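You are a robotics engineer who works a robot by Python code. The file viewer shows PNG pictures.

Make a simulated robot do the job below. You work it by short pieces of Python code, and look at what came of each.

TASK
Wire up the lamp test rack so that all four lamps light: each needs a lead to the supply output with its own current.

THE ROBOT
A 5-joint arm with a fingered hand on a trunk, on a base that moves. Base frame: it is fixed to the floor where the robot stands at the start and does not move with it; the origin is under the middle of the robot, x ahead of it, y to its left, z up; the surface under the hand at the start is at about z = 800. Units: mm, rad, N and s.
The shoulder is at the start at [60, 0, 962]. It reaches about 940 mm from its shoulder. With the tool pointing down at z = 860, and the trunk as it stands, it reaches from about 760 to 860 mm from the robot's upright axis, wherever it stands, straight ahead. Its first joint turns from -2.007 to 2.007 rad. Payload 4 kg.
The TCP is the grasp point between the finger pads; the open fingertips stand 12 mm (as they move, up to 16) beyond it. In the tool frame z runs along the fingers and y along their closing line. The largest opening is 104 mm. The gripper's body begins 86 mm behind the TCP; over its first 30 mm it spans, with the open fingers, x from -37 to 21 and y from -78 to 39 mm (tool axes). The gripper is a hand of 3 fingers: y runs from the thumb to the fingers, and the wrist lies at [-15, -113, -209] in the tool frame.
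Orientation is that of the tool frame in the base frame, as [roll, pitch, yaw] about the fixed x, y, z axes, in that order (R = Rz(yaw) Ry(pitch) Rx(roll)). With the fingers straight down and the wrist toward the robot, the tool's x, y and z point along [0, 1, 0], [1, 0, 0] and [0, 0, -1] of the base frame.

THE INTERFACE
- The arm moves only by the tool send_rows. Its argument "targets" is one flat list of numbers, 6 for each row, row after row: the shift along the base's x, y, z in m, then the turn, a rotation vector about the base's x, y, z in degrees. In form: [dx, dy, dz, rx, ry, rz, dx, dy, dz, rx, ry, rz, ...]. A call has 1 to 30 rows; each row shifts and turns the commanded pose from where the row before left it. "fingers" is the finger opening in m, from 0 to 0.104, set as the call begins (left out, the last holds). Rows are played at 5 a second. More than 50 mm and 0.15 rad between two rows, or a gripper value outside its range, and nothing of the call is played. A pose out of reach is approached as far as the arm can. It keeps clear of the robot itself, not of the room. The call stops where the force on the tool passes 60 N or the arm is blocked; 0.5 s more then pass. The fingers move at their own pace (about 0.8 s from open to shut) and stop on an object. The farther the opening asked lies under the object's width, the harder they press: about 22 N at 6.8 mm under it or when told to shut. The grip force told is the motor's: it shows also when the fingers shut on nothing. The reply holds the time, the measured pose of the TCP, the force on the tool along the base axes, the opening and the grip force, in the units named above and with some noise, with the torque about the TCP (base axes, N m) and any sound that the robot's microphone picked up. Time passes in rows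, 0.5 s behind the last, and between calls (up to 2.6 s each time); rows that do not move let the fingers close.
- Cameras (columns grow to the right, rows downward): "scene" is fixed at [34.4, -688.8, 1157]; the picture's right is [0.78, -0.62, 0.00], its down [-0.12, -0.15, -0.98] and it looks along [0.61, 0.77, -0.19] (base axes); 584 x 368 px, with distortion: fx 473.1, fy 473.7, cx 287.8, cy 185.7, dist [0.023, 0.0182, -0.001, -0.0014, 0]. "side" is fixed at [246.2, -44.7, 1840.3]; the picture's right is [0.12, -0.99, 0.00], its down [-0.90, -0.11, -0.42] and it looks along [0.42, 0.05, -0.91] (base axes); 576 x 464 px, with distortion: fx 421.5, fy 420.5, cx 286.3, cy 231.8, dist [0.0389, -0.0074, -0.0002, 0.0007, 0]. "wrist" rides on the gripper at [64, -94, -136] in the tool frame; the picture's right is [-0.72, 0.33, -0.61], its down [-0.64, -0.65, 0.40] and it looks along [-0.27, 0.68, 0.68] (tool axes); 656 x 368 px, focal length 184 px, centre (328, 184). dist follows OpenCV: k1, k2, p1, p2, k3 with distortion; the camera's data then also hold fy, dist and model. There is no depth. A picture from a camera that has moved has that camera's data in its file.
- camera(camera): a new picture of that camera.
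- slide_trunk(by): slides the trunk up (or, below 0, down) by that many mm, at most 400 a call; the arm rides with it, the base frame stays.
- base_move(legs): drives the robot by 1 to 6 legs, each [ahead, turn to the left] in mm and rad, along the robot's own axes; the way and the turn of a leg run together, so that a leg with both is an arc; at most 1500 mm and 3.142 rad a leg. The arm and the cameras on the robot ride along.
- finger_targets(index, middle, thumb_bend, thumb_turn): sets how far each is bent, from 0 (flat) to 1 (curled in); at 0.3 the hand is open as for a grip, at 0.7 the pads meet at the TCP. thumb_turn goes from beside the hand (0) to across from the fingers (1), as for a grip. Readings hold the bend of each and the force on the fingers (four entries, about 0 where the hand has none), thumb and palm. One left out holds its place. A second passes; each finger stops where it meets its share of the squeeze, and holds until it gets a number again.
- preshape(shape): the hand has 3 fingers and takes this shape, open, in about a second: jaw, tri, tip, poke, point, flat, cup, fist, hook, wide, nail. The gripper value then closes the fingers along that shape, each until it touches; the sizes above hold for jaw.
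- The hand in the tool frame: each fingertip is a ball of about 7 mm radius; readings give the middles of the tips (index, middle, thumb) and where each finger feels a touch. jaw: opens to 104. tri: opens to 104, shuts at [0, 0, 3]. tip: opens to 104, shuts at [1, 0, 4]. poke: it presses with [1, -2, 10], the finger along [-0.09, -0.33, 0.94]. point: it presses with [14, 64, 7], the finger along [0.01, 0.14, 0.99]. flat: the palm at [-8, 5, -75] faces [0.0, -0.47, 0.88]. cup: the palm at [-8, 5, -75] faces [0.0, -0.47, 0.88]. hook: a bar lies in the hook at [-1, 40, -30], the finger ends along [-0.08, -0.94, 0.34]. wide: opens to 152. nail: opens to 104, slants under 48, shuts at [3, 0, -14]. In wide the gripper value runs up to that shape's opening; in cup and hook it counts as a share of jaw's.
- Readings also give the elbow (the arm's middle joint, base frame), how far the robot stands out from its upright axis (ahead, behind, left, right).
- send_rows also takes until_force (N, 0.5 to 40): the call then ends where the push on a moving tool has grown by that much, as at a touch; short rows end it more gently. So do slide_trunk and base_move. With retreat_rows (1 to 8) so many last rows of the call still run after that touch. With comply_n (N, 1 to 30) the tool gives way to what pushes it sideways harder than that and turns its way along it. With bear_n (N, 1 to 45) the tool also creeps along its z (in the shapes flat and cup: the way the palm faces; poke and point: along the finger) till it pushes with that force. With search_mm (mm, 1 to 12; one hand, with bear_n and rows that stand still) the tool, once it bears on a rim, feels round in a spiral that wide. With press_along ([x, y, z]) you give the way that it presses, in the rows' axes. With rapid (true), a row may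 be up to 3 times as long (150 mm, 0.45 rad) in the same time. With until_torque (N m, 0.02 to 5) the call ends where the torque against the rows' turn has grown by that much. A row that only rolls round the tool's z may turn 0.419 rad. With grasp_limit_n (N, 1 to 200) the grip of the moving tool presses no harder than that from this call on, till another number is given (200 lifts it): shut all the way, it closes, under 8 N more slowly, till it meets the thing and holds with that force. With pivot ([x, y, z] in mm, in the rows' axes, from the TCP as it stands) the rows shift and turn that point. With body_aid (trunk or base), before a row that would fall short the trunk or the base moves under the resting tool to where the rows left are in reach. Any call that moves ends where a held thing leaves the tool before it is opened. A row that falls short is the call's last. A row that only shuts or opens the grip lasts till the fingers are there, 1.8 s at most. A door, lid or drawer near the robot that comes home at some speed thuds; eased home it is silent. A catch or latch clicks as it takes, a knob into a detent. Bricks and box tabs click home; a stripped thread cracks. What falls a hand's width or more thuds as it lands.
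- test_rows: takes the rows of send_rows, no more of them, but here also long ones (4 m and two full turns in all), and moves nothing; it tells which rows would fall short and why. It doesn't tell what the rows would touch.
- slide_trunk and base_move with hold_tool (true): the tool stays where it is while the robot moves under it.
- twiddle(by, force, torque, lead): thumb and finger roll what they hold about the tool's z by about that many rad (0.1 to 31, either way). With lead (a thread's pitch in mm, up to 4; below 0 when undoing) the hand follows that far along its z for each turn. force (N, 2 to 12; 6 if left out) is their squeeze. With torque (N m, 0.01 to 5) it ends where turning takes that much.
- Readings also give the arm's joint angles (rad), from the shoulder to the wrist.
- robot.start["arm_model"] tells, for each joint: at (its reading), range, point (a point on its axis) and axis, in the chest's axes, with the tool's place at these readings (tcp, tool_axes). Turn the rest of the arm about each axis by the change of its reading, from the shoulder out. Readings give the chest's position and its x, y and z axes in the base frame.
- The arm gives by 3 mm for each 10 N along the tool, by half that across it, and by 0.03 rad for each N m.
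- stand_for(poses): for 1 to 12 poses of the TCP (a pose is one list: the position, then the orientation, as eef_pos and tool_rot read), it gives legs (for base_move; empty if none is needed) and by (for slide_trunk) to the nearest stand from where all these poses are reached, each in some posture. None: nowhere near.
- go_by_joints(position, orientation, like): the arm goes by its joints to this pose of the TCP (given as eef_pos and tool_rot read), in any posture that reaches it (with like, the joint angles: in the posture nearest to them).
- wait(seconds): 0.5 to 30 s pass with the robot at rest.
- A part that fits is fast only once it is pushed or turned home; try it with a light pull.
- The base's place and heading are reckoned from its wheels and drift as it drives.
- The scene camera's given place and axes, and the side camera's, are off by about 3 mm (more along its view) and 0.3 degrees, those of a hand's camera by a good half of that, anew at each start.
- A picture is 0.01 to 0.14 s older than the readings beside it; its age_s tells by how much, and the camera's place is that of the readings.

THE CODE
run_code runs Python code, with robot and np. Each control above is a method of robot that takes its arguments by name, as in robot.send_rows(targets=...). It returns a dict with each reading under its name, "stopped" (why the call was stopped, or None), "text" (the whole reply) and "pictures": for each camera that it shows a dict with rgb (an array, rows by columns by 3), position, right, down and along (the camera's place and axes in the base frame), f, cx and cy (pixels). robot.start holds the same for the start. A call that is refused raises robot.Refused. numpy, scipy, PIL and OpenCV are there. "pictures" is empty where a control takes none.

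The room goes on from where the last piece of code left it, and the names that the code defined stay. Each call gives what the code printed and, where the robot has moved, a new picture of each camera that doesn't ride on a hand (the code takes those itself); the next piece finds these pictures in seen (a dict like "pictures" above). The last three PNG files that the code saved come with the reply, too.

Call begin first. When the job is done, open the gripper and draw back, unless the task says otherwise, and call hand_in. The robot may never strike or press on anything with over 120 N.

Request:
begin()

```text
The code runs in /workdir/runs/start0.
time_s: 0.0
eef_pos: [579.1, -345.8, 1202.9]
tool_rot: [-3.142, 0.006, 0.966]
contact_force: [-0.6, -0.4, -0.2]
torque: [0.03, 0.03, 0.01]
opening: 103.5
finger_force: 0.1
shape: jaw
bend: [0.3, 0.3, 0.3, 0.97]
finger forces: [0.0, 0.1, 0.1, 0.0, 0.1, 0.1]
fingertips: [[6.0, 58.3, 2.8], [-11.1, 59.0, 3.5], [0.0, -59.0, 1.9]]
joint angles: [0.613, 0.506, 0.0, 0.667, 0.0, 1.321, -0.01]
elbow: [224.1, -113.6, 1240.1]
trunk travel left (down, up): [-475.0, 515.0]
robot x, y, heading: [0.6, -1.1, -0.001]
stands out: [641.0, 286.0, 326.0, 405.0]
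chest position: [0.5, 0.3, 961.4]
chest axes: [[1.0, 0.0, 0.0], [0.0, 1.0, 0.0], [0.0, 0.0, 1.0]]
at 0 s; pictures: scene, side
```

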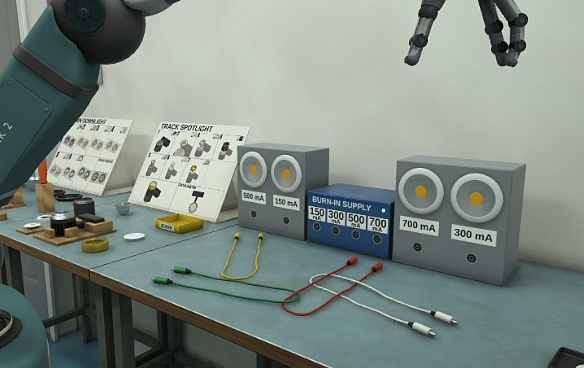

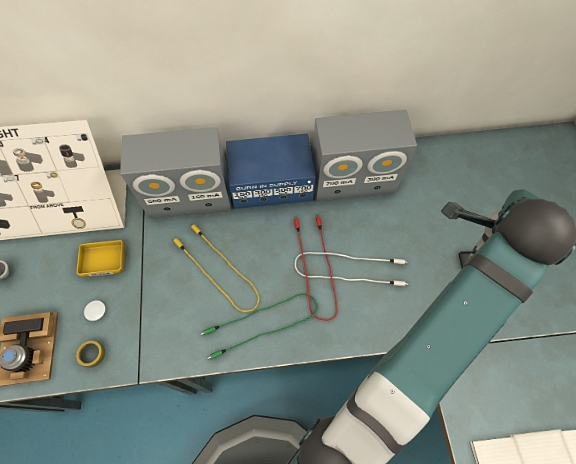

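```python
import cv2, json
from PIL import Image
s=robot.start
for k,v in s.items():
    if k!='pictures': print(k, v)
for k,p in s['pictures'].items():
    print(k,{a:b for a,b in p.items() if a!='rgb'})
def save(name,rgb,box=None,sc=3):
    im=Image.fromarray(np.asarray(rgb).astype(np.uint8))
    if box: im=im.crop(box)
    im=im.resize((int(im.width*sc),int(im.height*sc)),Image.BICUBIC)
    im.save(name)
save('a.png',s['pictures']['scene']['rgb'],(130,120,560,360),3.5)
save('b.png',s['pictures']['side']['rgb'],(110,90,450,390),4)
w=robot.camera(camera='wrist')
print({a:b for a,b in w['pictures']['wrist'].items() if a!='rgb'})
save('c.png',w['pictures']['wrist']['rgb'],None,2)
```

```text
stopped None
text time_s: 0.0
eef_pos: [579.1, -345.8, 1202.9]
tool_rot: [-3.142, 0.006, 0.966]
contact_force: [-0.6, -0.4, -0.2]
torque: [0.03, 0.03, 0.01]
opening: 103.5
finger_force: 0.1
shape: jaw
bend: [0.3, 0.3, 0.3, 0.97]
finger forces: [0.0, 0.1, 0.1, 0.0, 0.1, 0.1]
fingertips: [[6.0, 58.3, 2.8], [-11.1, 59.0, 3.5], [0.0, -59.0, 1.9]]
joint angles: [0.613, 0.506, 0.0, 0.667, 0.0, 1.321, -0.01]
elbow: [224.1, -113.6, 1240.1]
trunk travel left (down, up): [-475.0, 515.0]
robot x, y, heading: [0.6, -1.1, -0.001]
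stands out: [641.0, 286.0, 326.0, 405.0]
chest position: [0.5, 0.3, 961.4]
chest axes: [[1.0, 0.0, 0.0], [0.0, 1.0, 0.0], [0.0, 0.0, 1.0]]
time_s 0.0
eef_pos [579.1, -345.8, 1202.9]
tool_rot [-3.142, 0.006, 0.966]
contact_force [-0.6, -0.4, -0.2]
torque [0.03, 0.03, 0.01]
opening 103.5
finger_force 0.1
shape jaw
bend [0.3, 0.3, 0.3, 0.97]
finger forces [0.0, 0.1, 0.1, 0.0, 0.1, 0.1]
fingertips [[6.0, 58.3, 2.8], [-11.1, 59.0, 3.5], [0.0, -59.0, 1.9]]
joint angles [0.613, 0.506, 0.0, 0.667, 0.0, 1.321, -0.01]
elbow [224.1, -113.6, 1240.1]
trunk travel left (down, up) [-475.0, 515.0]
robot x, y, heading [0.6, -1.1, -0.001]
stands out [641.0, 286.0, 326.0, 405.0]
chest position [0.5, 0.3, 961.4]
chest axes [[1.0, 0.0, 0.0], [0.0, 1.0, 0.0], [0.0, 0.0, 1.0]]
arm_model {'at': [0.61209, 0.50702, 0.0, 0.66672, 0.0, 1.32209, -0.00995], 'range': [[-1.95477, 1.95477], [-0.31416, 2.70526], [0.0, 0.0], [0.03491, 2.56563], [0.0, 0.0], [-2.00713, 2.00713], [-3.00197, 3.00197]], 'point': [[60.0, 0.0, -99.9], [60.0, 0.0, 0.1], [100.4, -28.4, 89.1], [221.6, -113.4, 278.6], [295.4, -165.3, 357.0], [477.4, -293.0, 450.2], [511.9, -317.2, 394.3]], 'axis': [[0.0, 0.0, -1.0], [0.5746, 0.8185, 0.0], [0.0, 0.0, 0.0], [0.5746, 0.8185, 0.0], [0.0, 0.0, 0.0], [0.5746, 0.8185, 0.0], [0.4926, -0.3458, -0.7986]], 'slides': [False, False, False, False, False, False, False], 'tcp': [578.7, -346.1, 240.9], 'tool_axes': [[0.5681, 0.823, -0.0059], [0.823, -0.5681, 0.0], [-0.0034, -0.0049, -1.0]]}
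scene {'position': array([  34.4, -688.8, 1157. ]), 'right': array([ 0.7806, -0.625 ,  0.    ]), 'down': array([-0.1186, -0.1482, -0.9818]), 'along': array([ 0.6136,  0.7664, -0.1898]), 'f': 473.1, 'cx': 287.8, 'cy': 185.7, 'fy': 473.7, 'dist': array([ 0.023 ,  0.0182, -0.001 , -0.0014,  0.    ]), 'model': 'radial', 'age_s': 0.04}
wrist {'position': array([ 537.3, -241.2, 1337.9]), 'right': array([-0.1379, -0.7741,  0.6178]), 'down': array([-0.9026, -0.1587, -0.4002]), 'along': array([ 0.4079, -0.6128, -0.6768]), 'f': 183.7, 'cx': 328.0, 'cy': 184.0, 'age_s': 0.031}
side {'position': array([ 246.2,  -44.7, 1840.3]), 'right': array([ 0.1197, -0.9928,  0.    ]), 'down': array([-0.9003, -0.1086, -0.4216]), 'along': array([ 0.4185,  0.0505, -0.9068]), 'f': 421.5, 'cx': 286.3, 'cy': 231.8, 'fy': 420.5, 'dist': array([ 0.0389, -0.0074, -0.0002,  0.0007,  0.    ]), 'model': 'radial', 'age_s': 0.025}
{'position': array([ 537.3, -241.2, 1337.9]), 'right': array([-0.1379, -0.7741,  0.6178]), 'down': array([-0.9026, -0.1587, -0.4002]), 'along': array([ 0.4079, -0.6128, -0.6768]), 'f': 183.7, 'cx': 328.0, 'cy': 184.0, 'age_s': 0.031}
at 0 s; pictures: a.png, b.png, c.png
```

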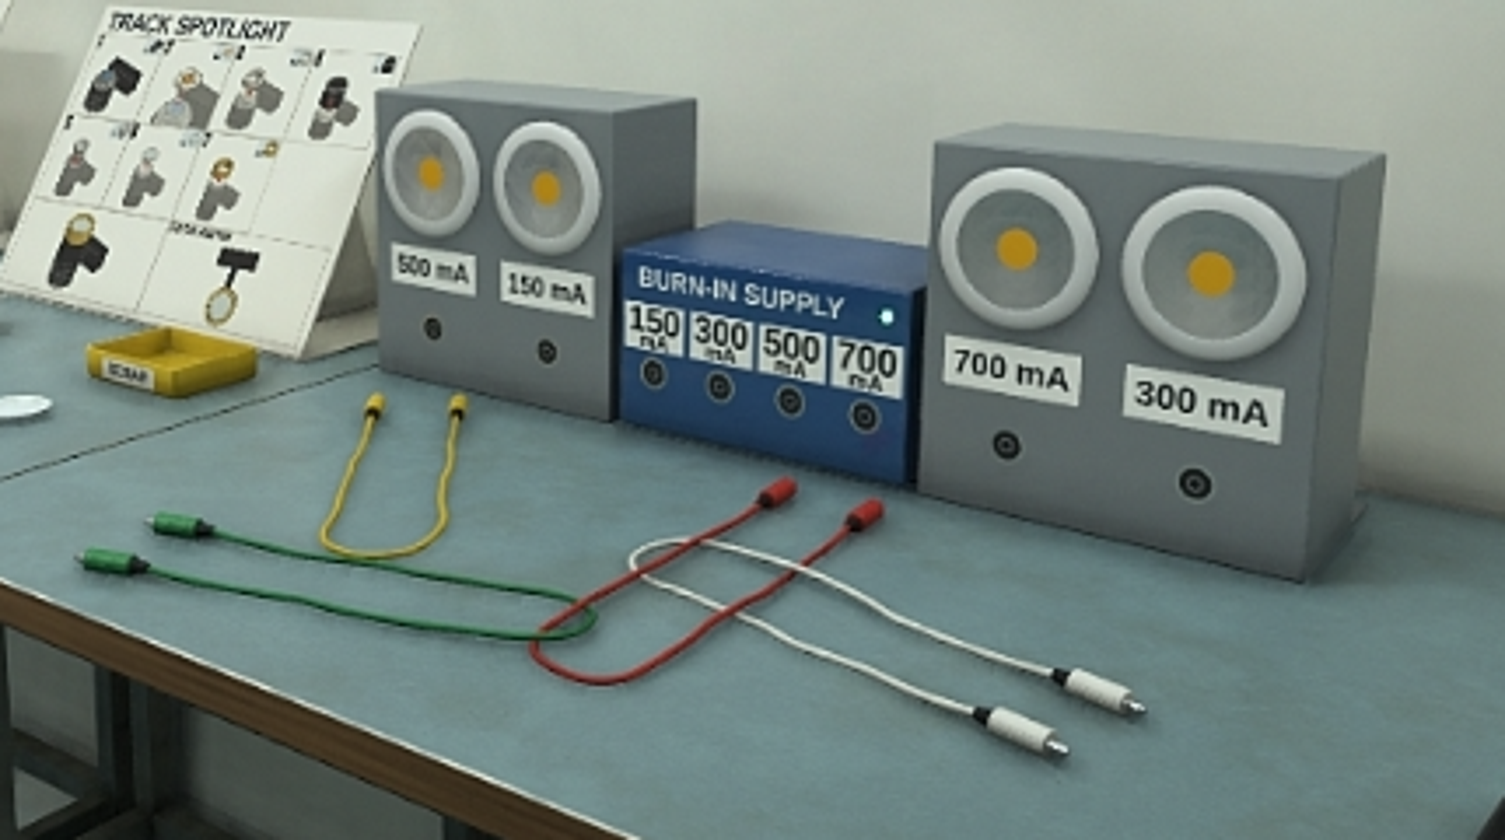

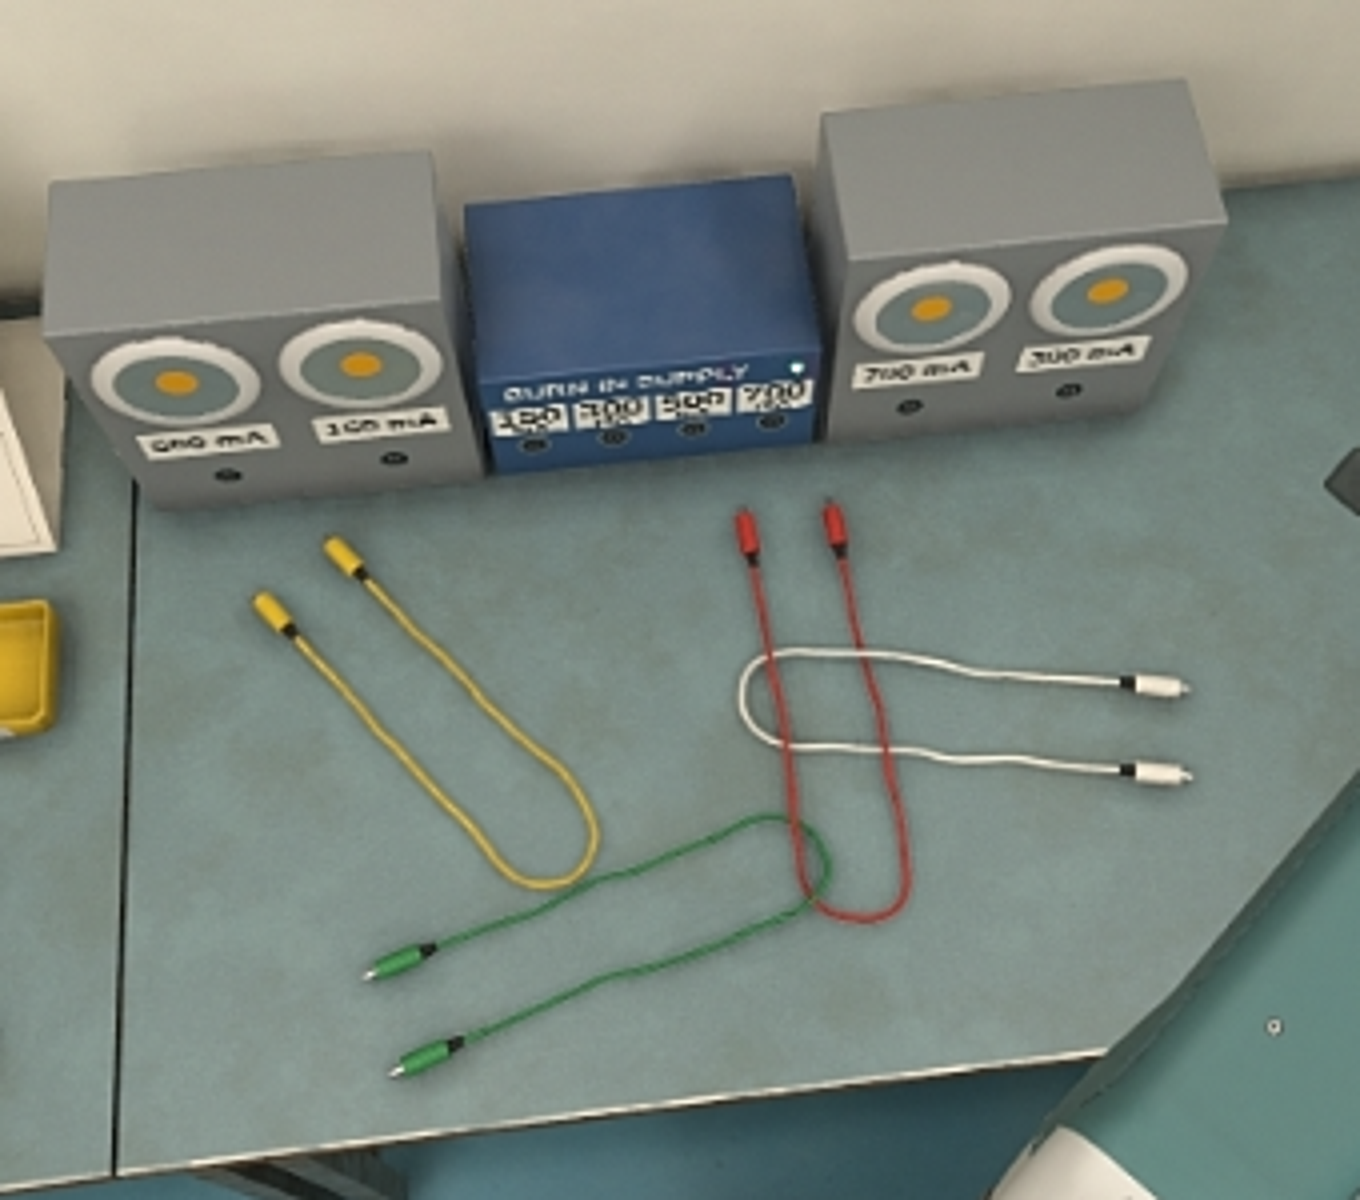

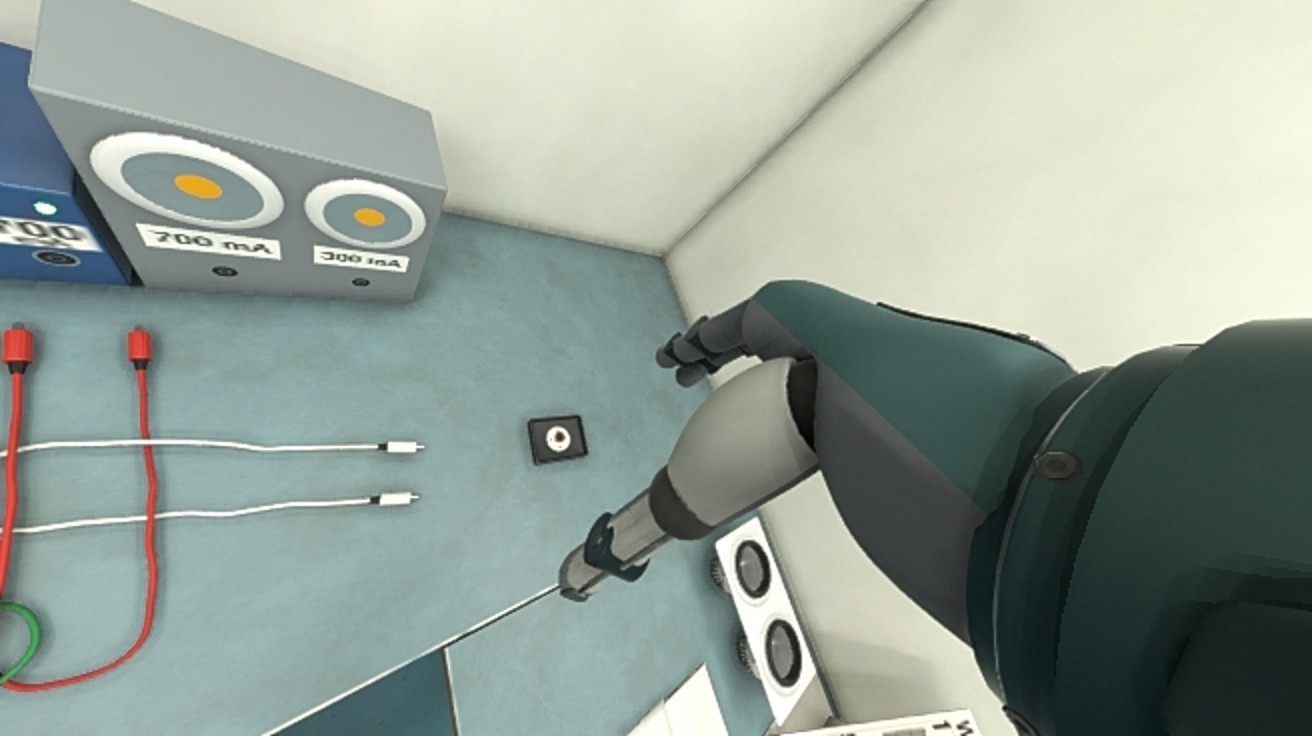

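```python
from scipy.spatial.transform import Rotation as Rot
np.set_printoptions(precision=2,suppress=True,linewidth=150)
SC=s['pictures']['scene']; SD=s['pictures']['side']
def Kd(p):
    K=np.array([[p['f'],0,p['cx']],[0,p.get('fy',p['f']),p['cy']],[0,0,1.]])
    return K,np.array(p.get('dist',np.zeros(5)),float)
def Rc(p): return np.array([p['right'],p['down'],p['along']],float)
def ray(p,uv):
    K,d=Kd(p)
    n=cv2.undistortPoints(np.array([[uv]],float),K,d)[0,0]
    v=Rc(p).T@np.array([n[0],n[1],1.]); return np.array(p['position'],float),v/np.linalg.norm(v)
def proj(p,X):
    K,d=Kd(p); X=np.atleast_2d(np.array(X,float))
    Xc=(X-np.array(p['position']))@Rc(p).T
    return cv2.projectPoints(Xc,np.zeros(3),np.zeros(3),K,d)[0][:,0]
def tri(rays):
    A=np.zeros((3,3));b=np.zeros(3)
    for o,v in rays:
        M=np.eye(3)-np.outer(v,v);A+=M;b+=M@o
    X=np.linalg.solve(A,b)
    return X,[float(np.linalg.norm(np.cross(X-o,v))) for o,v in rays]
def onz(p,uv,z):
    o,v=ray(p,uv); return o+v*(z-o[2])/v[2]
fa=lambda u,v:(u/3.5+130,v/3.5+120)
fb=lambda u,v:(u/4+110,v/4+90)
pts={'L500':((433,328),(229,474)),'L150':((547,351),(394,458)),'S150':((653,373),(535,444)),'S300':((719,386),(614,436)),'S500':((790,401),(693,428)),'S700':((864,416),(771,421)),'L700':((1006,445),(909,407)),'L300':((1195,483),(1069,390)),
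'Y1':((375,404),(271,611)),'Y2':((458,404),(342,554)),'R1':((778,492),(746,531)),'R2':((866,514),(835,526)),'W1':((1098,691),(1157,685)),'W2':((1019,731),(1158,773)),'G1':((176,525),(398,961)),'G2':((106,561),(424,1057)),
'W1tip':((1144,710),(1190,689)),'W2tip':((1068,750),(1192,777)),'W1b':((1055,675),(1120,682)),'W2b':((977,713),(1120,769)),
'RboxTL':((934,143),(848,261)),'RboxTR':((1339,177),(1226,221)),'RboxBR':((1305,582),(1141,412)),'RboxBL':((917,490),(826,443)),'RboxTRb':((1386,154),(1186,79)),'LboxTL':((376,90),(45,334)),'LboxTR':((612,112),(440,300)),'LboxBR':((611,421),(485,478)),'LboxBL':((380,368),(150,511)),'STL':((622,247),(478,383)),'STR':((913,290),(820,348))}
P={}
for k,(a,b) in pts.items():
    P[k],e=tri([ray(SC,fa(*a)),ray(SD,fb(*b))]); print(k,P[k],np.round(e,1))
for uv in [(120,1172),(600,1115),(1100,1055)]: print('edge',onz(SD,fb(*uv),800))
cab={'Y':[(292,630),(400,755),(470,830),(505,872),(545,886),(585,868),(597,830),(565,770),(500,720),(420,635),(362,574)],
'G':[(432,949),(530,912),(600,880),(700,845),(765,817),(805,828),(828,865),(812,902),(700,955),(600,980),(458,1043)],
'R':[(752,560),(780,700),(795,830),(810,895),(860,919),(900,905),(907,860),(885,740),(840,552)],
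'W':[(1125,682),(980,675),(900,656),(790,652),(750,672),(742,710),(780,744),(900,750),(1020,760),(1125,769)]}
for k,c in cab.items():
    Q=np.array([onz(SD,fb(*u),802) for u in c]); print(k,np.linalg.norm(np.diff(Q,axis=0),axis=1).sum()); print(Q[:,:2].round(0).tolist())
```

```text
L500 [737.47 335.86 840.61] [0.4 0.4]
L150 [763.64 228.72 840.28] [0.3 0.3]
S150 [785.22 136.47 840.41] [0.2 0.2]
S300 [797.85  84.16 840.61] [0. 0.]
S500 [811.12  31.62 839.87] [0.3 0.3]
S700 [823.21 -20.72 839.9 ] [0.7 0.7]
L700 [ 845.08 -113.13  840.11] [0.5 0.5]
L300 [ 871.06 -220.8   840.54] [0.3 0.3]
Y1 [658.02 297.1  803.94] [0.4 0.4]
Y2 [705.03 259.03 804.03] [0.3 0.3]
R1 [756.26 -11.47 801.77] [0.2 0.2]
R2 [767.51 -72.05 802.43] [0.7 0.7]
W1 [ 675.51 -290.8   803.23] [0.1 0.1]
W2 [ 614.73 -291.64  803.58] [0.2 0.2]
G1 [438.39 167.48 803.28] [0.3 0.3]
G2 [384.   140.93 803.53] [0.7 0.7]
W1tip [ 676.33 -312.96  802.22] [0.7 0.7]
W2tip [ 615.85 -314.13  803.32] [1.2 1.2]
W1b [ 675.54 -267.4   802.  ] [0.4 0.4]
W2b [ 615.39 -268.27  802.24] [0.4 0.4]
RboxTL [ 833.09  -58.68 1018.41] [0.6 0.6]
RboxTR [ 886.6  -277.56 1019.39] [0.7 0.7]
RboxBR [ 885.85 -279.6   797.4 ] [0.4 0.4]
RboxBL [832.23 -59.34 799.71] [0.5 0.5]
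RboxTRb [ 990.64 -253.2  1019.34] [0.1 0.1]
LboxTL [ 725.52  392.11 1020.15] [0.1 0.1]
LboxTR [ 776.75  173.47 1019.73] [0.6 0.6]
LboxBR [778.18 174.05 797.48] [0.8 0.8]
LboxBL [726.28 398.82 796.4 ] [1.7 1.7]
STL [778.42 163.32 926.31] [0.3 0.3]
STR [831.05 -48.58 925.87] [1.2 1.2]
edge [301.54 303.3  800.  ]
edge [364.8  32.1 800. ]
edge [ 435.01 -259.11  800.  ]
Y 546.6604306058845
[[646.0, 281.0], [569.0, 192.0], [525.0, 139.0], [501.0, 112.0], [495.0, 86.0], [510.0, 63.0], [535.0, 59.0], [572.0, 85.0], [600.0, 133.0], [653.0, 196.0], [693.0, 243.0]]
G 532.5792256751005
[[449.0, 148.0], [478.0, 93.0], [503.0, 53.0], [533.0, -7.0], [556.0, -46.0], [552.0, -71.0], [530.0, -88.0], [505.0, -80.0], [464.0, -15.0], [442.0, 43.0], [395.0, 122.0]]
R 540.286341461347
[[735.0, -18.0], [636.0, -47.0], [550.0, -65.0], [509.0, -79.0], [498.0, -111.0], [510.0, -134.0], [539.0, -137.0], [617.0, -117.0], [748.0, -77.0]]
W 533.8251186272897
[[676.0, -270.0], [669.0, -176.0], [676.0, -123.0], [670.0, -50.0], [653.0, -25.0], [626.0, -23.0], [606.0, -50.0], [611.0, -127.0], [613.0, -204.0], [616.0, -271.0]]
at 0 s; pictures: none, as the robot has not moved
```

```python
save('a.png',SC['rgb'],None,2.5)
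save('b.png',SD['rgb'],(100,150,576,464),3)
AM=s['arm_model']
J=[0,1,3,5,6]
def fk_chest(q5):
    T=np.eye(4); pts=[]
    for i,j in enumerate(J):
        p=np.array(AM['point'][j]);a=np.array(AM['axis'][j]);a=a/np.linalg.norm(a)
        pts.append(T[:3,:3]@p+T[:3,3])
        R=Rot.from_rotvec(a*(q5[i]-AM['at'][j])).as_matrix()
        M=np.eye(4);M[:3,:3]=R;M[:3,3]=p-R@p
        T=T@M
    R0=np.array(AM['tool_axes']).T
    return T[:3,:3]@np.array(AM['tcp'])+T[:3,3],T[:3,:3]@R0,pts
p,R,pp=fk_chest([0,0,0,0,0]);print(p,R,np.array(pp))
p,R,pp=fk_chest([AM['at'][j] for j in J]);print(p,R,np.array(pp))
print(R.T@(pp[3]-p),R.T@(pp[4]-p),R.T@np.array(AM['axis'][6]))
print(Rot.from_euler('xyz',s['tool_rot']).as_matrix())
for uv in [(193,462),(218,432),(255,416),(290,420),(312,432)]:
    print([onz(SD,uv,z)[:2].round(0).tolist() for z in (200,300,400)])
for uv in [(436,400),(450,464),(436,355),(576,332)]: print(onz(SD,uv,798))
print([m for m in dir(robot) if not m.startswith('_')])
```

```text
[ 95.19  15.11 929.43] [[-0.  -0.8  0.6]
 [ 1.  -0.   0. ]
 [-0.   0.6  0.8]] [[ 60.     0.   -99.9 ]
 [ 60.     0.     0.1 ]
 [ 97.35   0.04 339.42]
 [ 59.97   0.02 694.02]
 [ 59.95   0.03 764.03]]
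[ 578.7 -346.1  240.9] [[ 0.57  0.82 -0.  ]
 [ 0.82 -0.57 -0.  ]
 [-0.01  0.   -1.  ]] [[  60.     0.   -99.9]
 [  60.     0.     0.1]
 [ 221.6 -113.4  278.6]
 [ 477.4 -293.   450.2]
 [ 511.9 -317.2  394.3]]
[ -15.08 -113.54 -209.22] [ -15.07  -71.39 -153.31] [-0.   0.6  0.8]
[[ 0.57  0.82 -0.  ]
 [ 0.82 -0.57 -0.01]
 [-0.01  0.   -1.  ]]
[[109.0, 258.0], [117.0, 239.0], [126.0, 221.0]]
[[208.0, 191.0], [210.0, 177.0], [213.0, 162.0]]
[[273.0, 71.0], [272.0, 64.0], [270.0, 56.0]]
[[275.0, -54.0], [274.0, -54.0], [272.0, -53.0]]
[[247.0, -135.0], [247.0, -129.0], [247.0, -124.0]]
[ 347.32 -375.91  798.  ]
[ 223.12 -400.45  798.  ]
[ 447.68 -379.53  798.  ]
[ 545.32 -712.68  798.  ]
['Refused', 'start']
at 0 s; pictures: a.png, b.png
```

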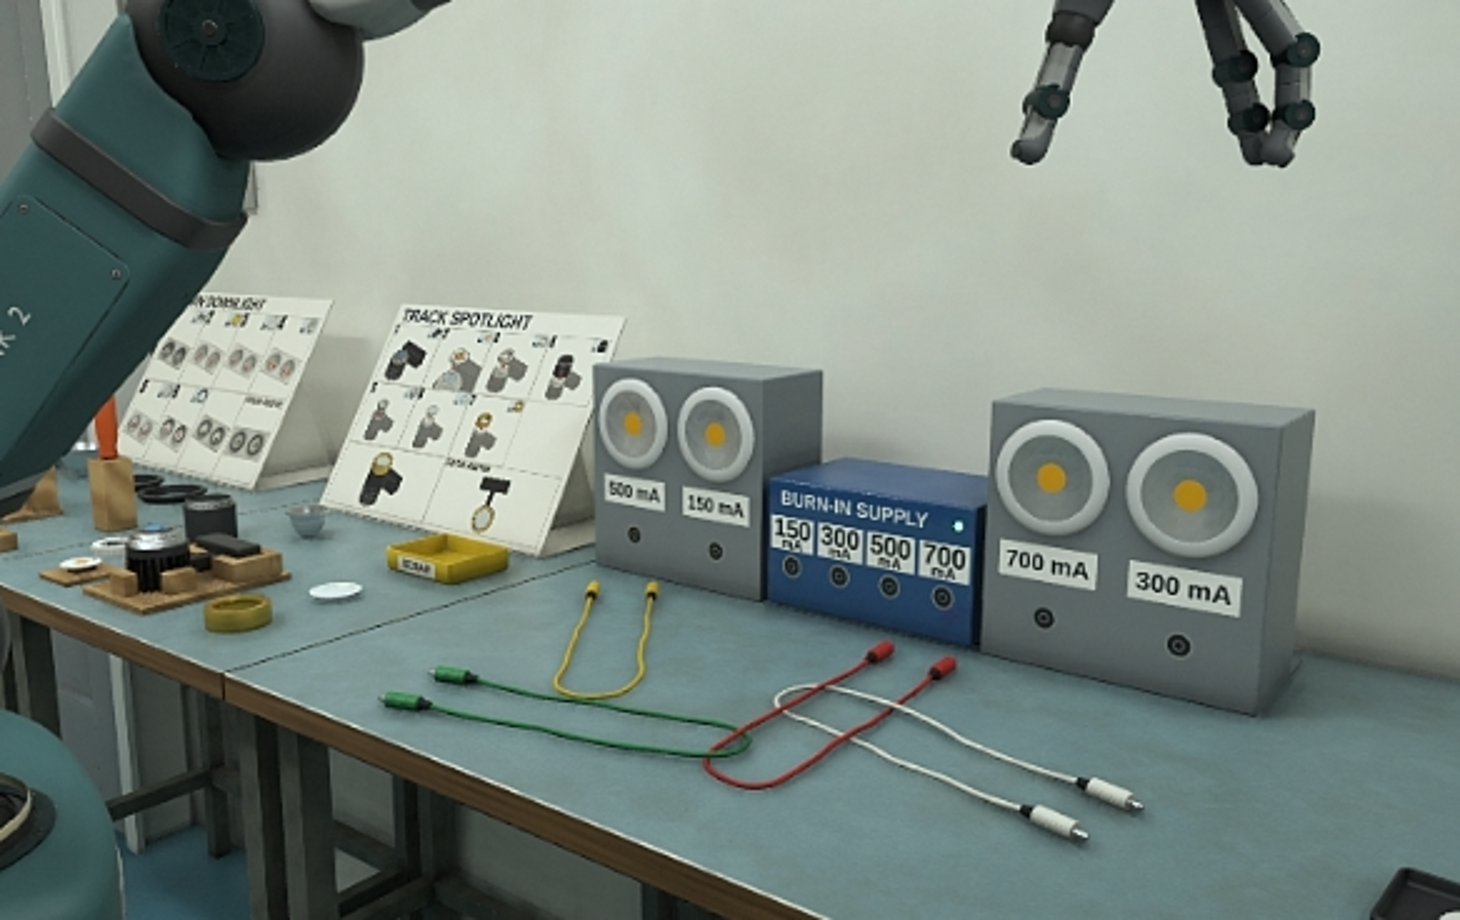

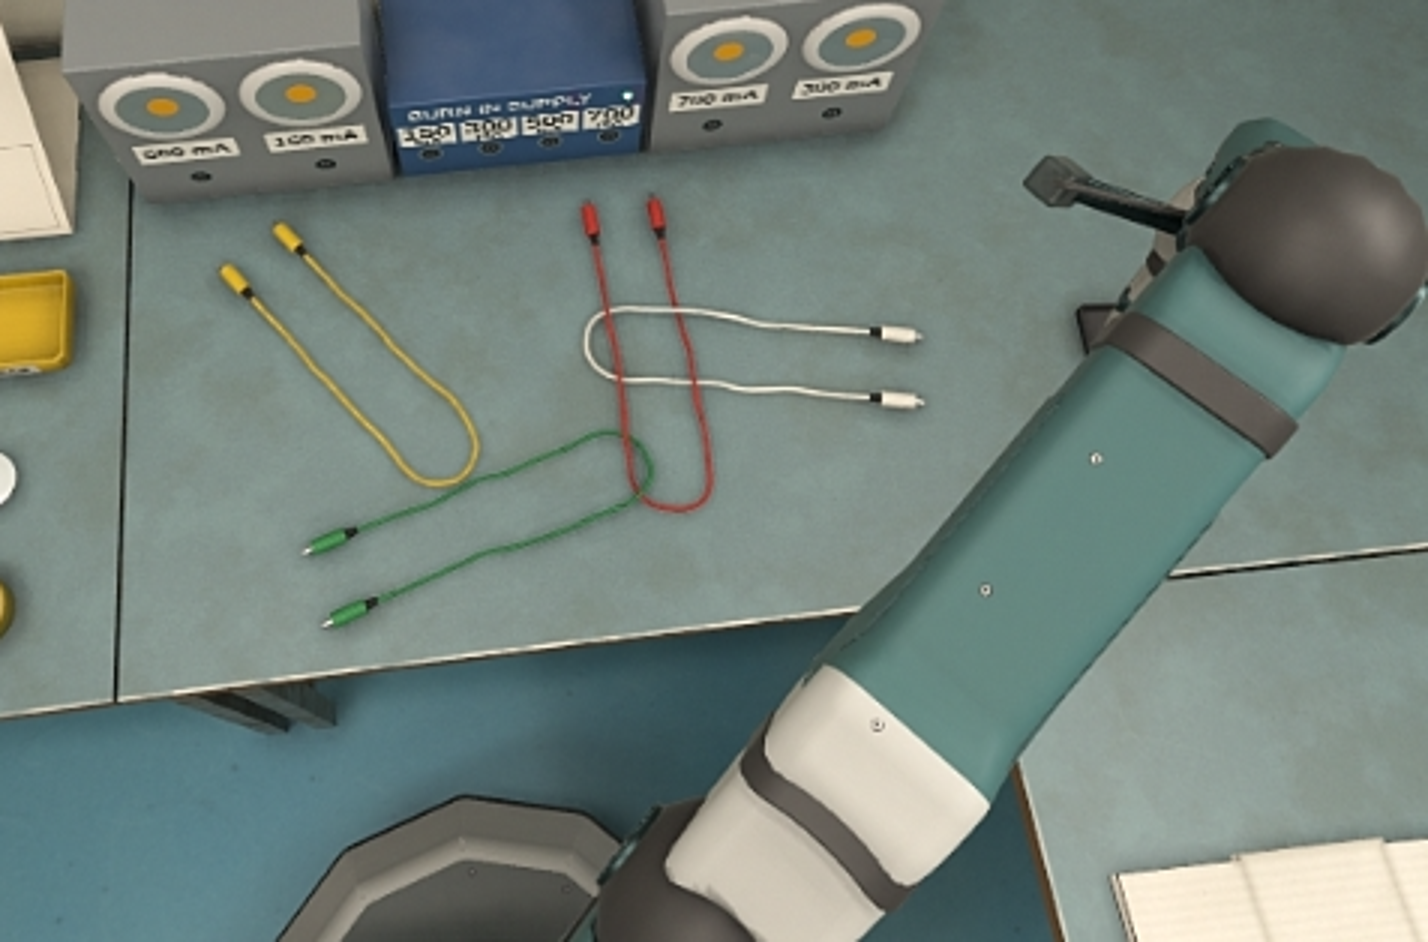

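```python
def brief(r):
    print('t',r['time_s'],'pos',r['eef_pos'],'rot',r['tool_rot'],'F',r['contact_force'],'open',r['opening'],'grip',r['finger_force'],'stopped',r['stopped'])
r=robot.send_rows(targets=[0,0,-0.03,0,0,0]*4)
print(r['text']); print(r.keys())
ims=[];wr=[]
def grab(c): return robot.camera(camera=c)['pictures'][c]
def snap():
    p=grab('scene'); u=proj(p,r['eef_pos'])[0]
    im=Image.fromarray(p['rgb']).crop((int(u[0])-70,int(u[1])-140,int(u[0])+70,int(u[1])+25)).resize((490,578),Image.BICUBIC)
    ims.append(np.array(im)); wr.append(grab('wrist')['rgb'])
r=robot.send_rows(targets=[0]*30,fingers=0.04);snap();print(r['fingertips'],r['bend'])
r=robot.send_rows(targets=[0]*30,fingers=0.014);snap();print(r['fingertips'],r['bend'])
r=robot.preshape(shape='tri');r=robot.send_rows(targets=[0]*30,fingers=0.014);snap();print(r['fingertips'],r['bend'])
r=robot.preshape(shape='tip');r=robot.send_rows(targets=[0]*30,fingers=0.04);snap();print(r['fingertips'],r['bend'])
r=robot.send_rows(targets=[0]*30,fingers=0.014);snap();print(r['fingertips'],r['bend'])
r=robot.preshape(shape='nail');r=robot.send_rows(targets=[0]*30,fingers=0.014);snap();print(r['fingertips'],r['bend'])
Image.fromarray(np.vstack([np.hstack(ims[:3]),np.hstack(ims[3:])])).save('a.png')
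wc=[cv2.resize(w[100:300,240:440],None,fx=2.5,fy=2.5,interpolation=cv2.INTER_CUBIC) for w in wr]
Image.fromarray(np.vstack([np.hstack(wc[:3]),np.hstack(wc[3:])])).save('b.png')
```

```text
time_s: 1.3
eef_pos: [578.3, -343.3, 1084.4]
tool_rot: [-3.142, 0.006, 0.966]
contact_force: [-0.6, 0.5, 0.1]
torque: [0.01, 0.02, 0.0]
opening: 103.9
finger_force: 0.1
shape: jaw
bend: [0.3, 0.3, 0.3, 0.97]
finger forces: [0.1, 0.0, 0.1, 0.0, 0.0, 0.0]
fingertips: [[6.0, 58.3, 2.8], [-11.1, 59.0, 3.5], [0.0, -59.0, 1.9]]
joint angles: [0.609, 0.354, 0.0, 1.251, 0.0, 0.892, -0.009]
elbow: [185.2, -89.3, 1268.4]
joints allow a turn about the tool's z of: [0.0, 0.0]
trunk travel left (down, up): [-475.0, 515.0]
robot x, y, heading: [0.6, -1.1, -0.001]
stands out: [641.0, 286.0, 326.0, 403.0]
chest position: [0.5, 0.4, 961.5]
chest axes: [[1.0, 0.0, 0.0001], [0.0, 1.0, -0.0001], [-0.0001, 0.0001, 1.0]]
dict_keys(['stopped', 'text', 'time_s', 'eef_pos', 'tool_rot', 'contact_force', 'torque', 'opening', 'finger_force', 'shape', 'bend', 'finger forces', 'fingertips', 'joint angles', 'elbow', "joints allow a turn about the tool's z of", 'trunk travel left (down, up)', 'robot x, y, heading', 'stands out', 'chest position', 'chest axes', 'pictures'])
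[[5.5, 26.9, 4.3], [-10.9, 26.7, 3.1], [0.2, -27.3, 3.4]] [0.55, 0.55, 0.54, 1.0]
[[6.2, 13.6, 3.8], [-10.2, 13.3, 4.1], [0.5, -14.0, 3.3]] [0.65, 0.65, 0.65, 1.0]
[[9.0, 14.1, 3.6], [-9.3, 13.8, 3.8], [0.5, -16.8, 2.6]] [0.65, 0.64, 0.65, 1.0]
[[0.6, 28.3, 4.2], [-8.6, -3.7, -47.3], [0.9, -26.4, 2.6]] [0.53, 0.93, 0.54, 1.0]
[[0.2, 14.6, 3.9], [-8.6, -3.7, -47.3], [0.0, -15.2, 3.6]] [0.64, 0.93, 0.66, 1.0]
[[3.2, 14.2, -13.9], [-8.6, -3.7, -47.3], [3.2, -14.7, -14.8]] [0.73, 0.93, 0.5, 1.0]
at 18 s; pictures: scene, side, a.png, b.png
```

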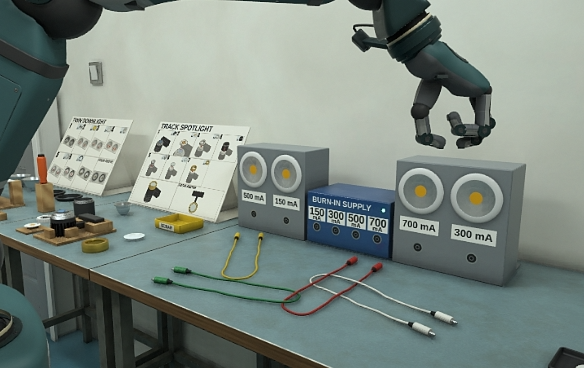

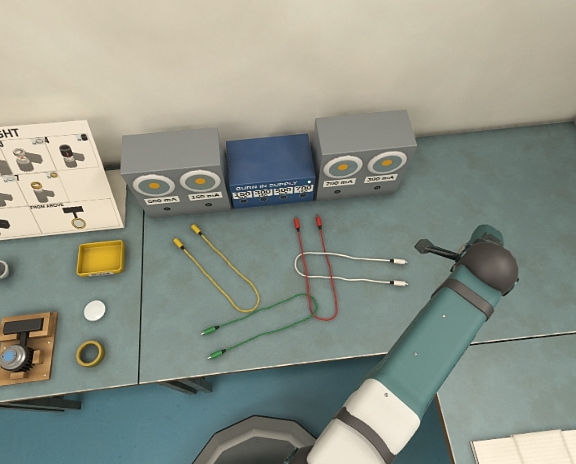

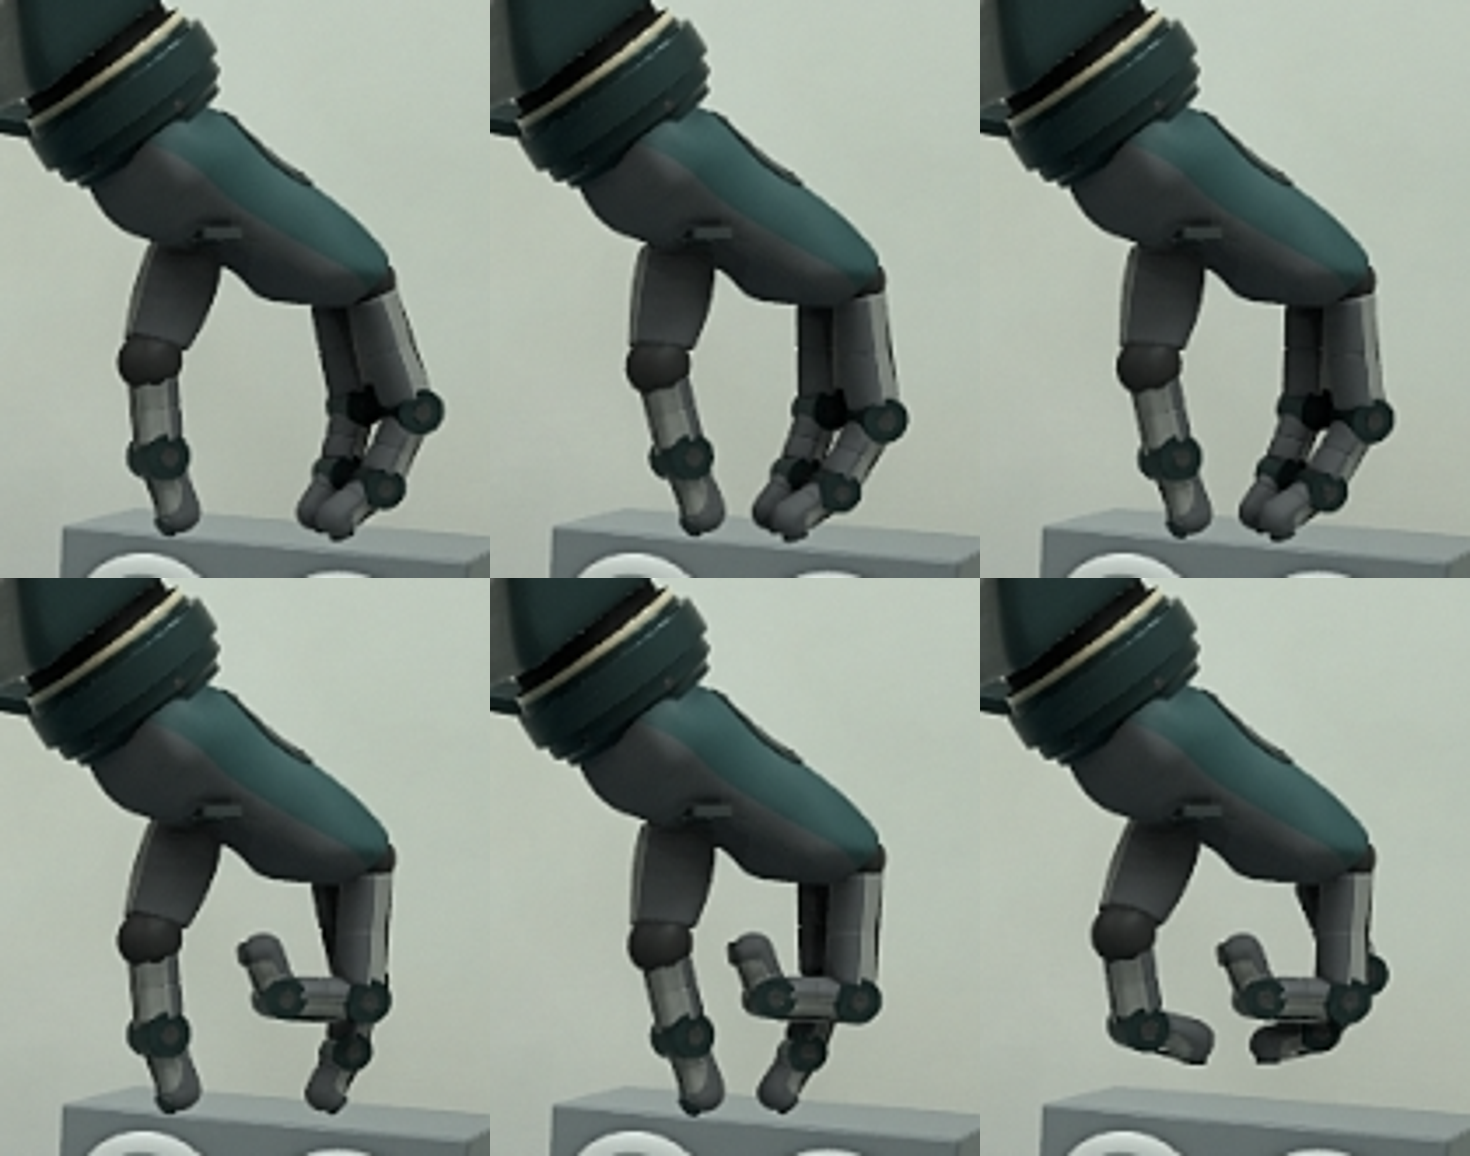

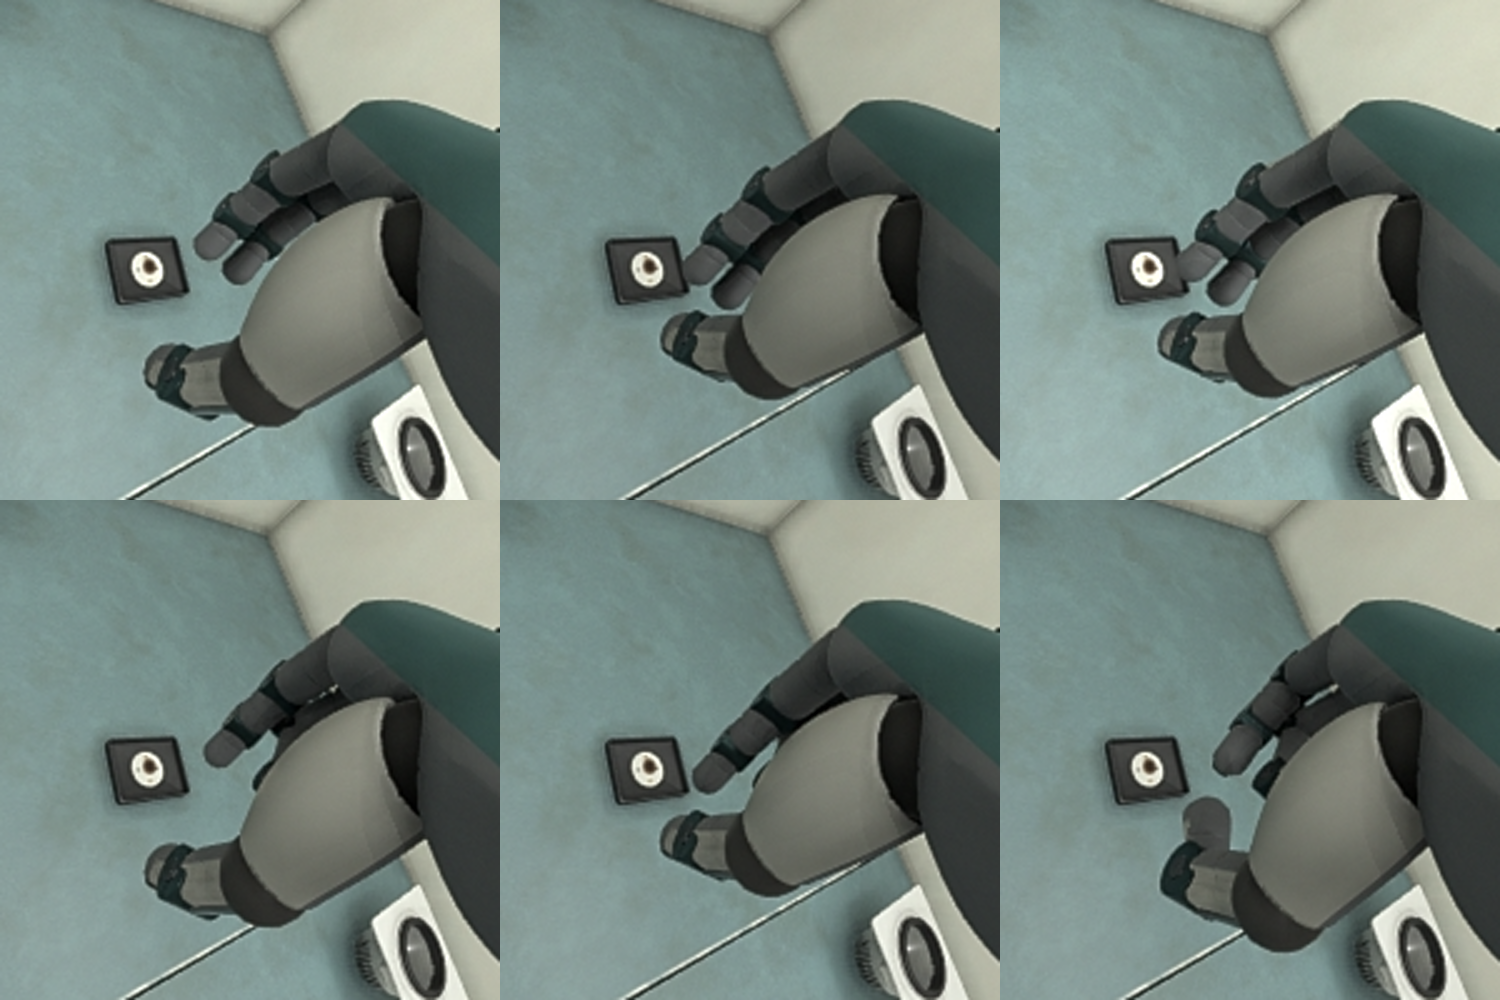

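```python
names=['L500','L150','S150','S300','S500','S700','L700','L300']
SK=np.array([P[k] for k in names])
u_,s_,vt=np.linalg.svd(SK[:,:2]-SK[:,:2].mean(0)); tv=vt[0]*np.sign(vt[0][1]); 
Nn=np.array([tv[1],-tv[0],0]);Tt=np.array([tv[0],tv[1],0]);Zz=np.array([0,0,1.])
print('n angle',np.degrees(np.arctan2(Nn[1],Nn[0])))
nt=lambda X:np.array([np.dot(X,Nn),np.dot(X,Tt),X[2]])
W_=lambda n,t,z:n*Nn+t*Tt+z*Zz
for k in P: print(k,nt(P[k]))
for uv in [(290,728),(335,725),(275,732),(330,705)]: print('foot',nt(onz(SD,(uv[0]/3+100,uv[1]/3+150),0)))
for uv in [(243,850),(275,850),(290,850),(335,850)]:
    o,v=ray(SC,(uv[0]/2.5,uv[1]/2.5)); o=nt(o);v=nt(v)
    print('leg ray',[(o+v*(n-o[0])/v[0]).round(0).tolist() for n in (380,410,440)])
o,v=ray(SC,(118/2.5,880/2.5)); d=np.array([60,0])-o[:2]; vv=v[:2]/np.linalg.norm(v[:2]); print('trunk radius',d[0]*vv[1]-d[1]*vv[0], o+v*np.dot(d,vv)/np.linalg.norm(v[:2]))
save('a.png',SD['rgb'],(130,360,330,464),6)
save('b.png',SC['rgb'],(0,230,300,368),5)
```

```text
n angle 13.479442409517377
L500 [795.45 154.71 840.61]
L150 [795.92  44.41 840.28]
S150 [795.4  -50.32 840.41]
S300 [ 795.49 -104.13  840.61]
S500 [ 796.15 -158.32  839.87]
S700 [ 795.7  -212.03  839.9 ]
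L700 [ 795.43 -307.    840.11]
L300 [ 795.6  -417.76  840.54]
Y1 [709.14 135.53 803.94]
Y2 [745.99  87.56 804.03]
R1 [ 732.76 -187.44  801.77]
R2 [ 729.58 -248.97  802.43]
W1 [ 589.12 -440.25  803.23]
W2 [ 529.82 -426.89  803.58]
G1 [465.36  60.68 803.28]
G2 [406.28  47.54 803.53]
W1tip [ 584.75 -461.99  802.22]
W2tip [ 525.67 -449.03  803.32]
W1b [ 594.6 -417.5  802. ]
W2b [ 535.9  -404.33  802.24]
RboxTL [ 796.47 -251.25 1018.41]
RboxTR [ 797.48 -476.57 1019.39]
RboxBR [ 796.28 -478.39  797.4 ]
RboxBL [ 795.47 -251.69  799.71]
RboxTRb [ 904.33 -477.14 1019.34]
LboxTL [ 796.94  212.19 1020.15]
LboxTR [ 795.79  -12.37 1019.73]
LboxBR [797.31 -12.13 797.48]
LboxBL [799.23 218.54 796.4 ]
STL [795.04 -22.63 926.31]
STR [ 796.84 -240.96  925.87]
foot [402.64 246.07   0.  ]
foot [399.17 185.49   0.  ]
foot [400.01 266.28   0.  ]
foot [425.47 191.33   0.  ]
leg ray [[380.0, 248.0, 623.0], [410.0, 303.0, 591.0], [440.0, 358.0, 560.0]]
leg ray [[380.0, 197.0, 640.0], [410.0, 248.0, 610.0], [440.0, 300.0, 579.0]]
leg ray [[380.0, 174.0, 648.0], [410.0, 224.0, 618.0], [440.0, 274.0, 588.0]]
leg ray [[380.0, 108.0, 670.0], [410.0, 155.0, 641.0], [440.0, 201.0, 612.0]]
trunk radius -93.79659815291886 [152.39 -16.21 809.95]
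at 18 s; pictures: a.png, b.png
```

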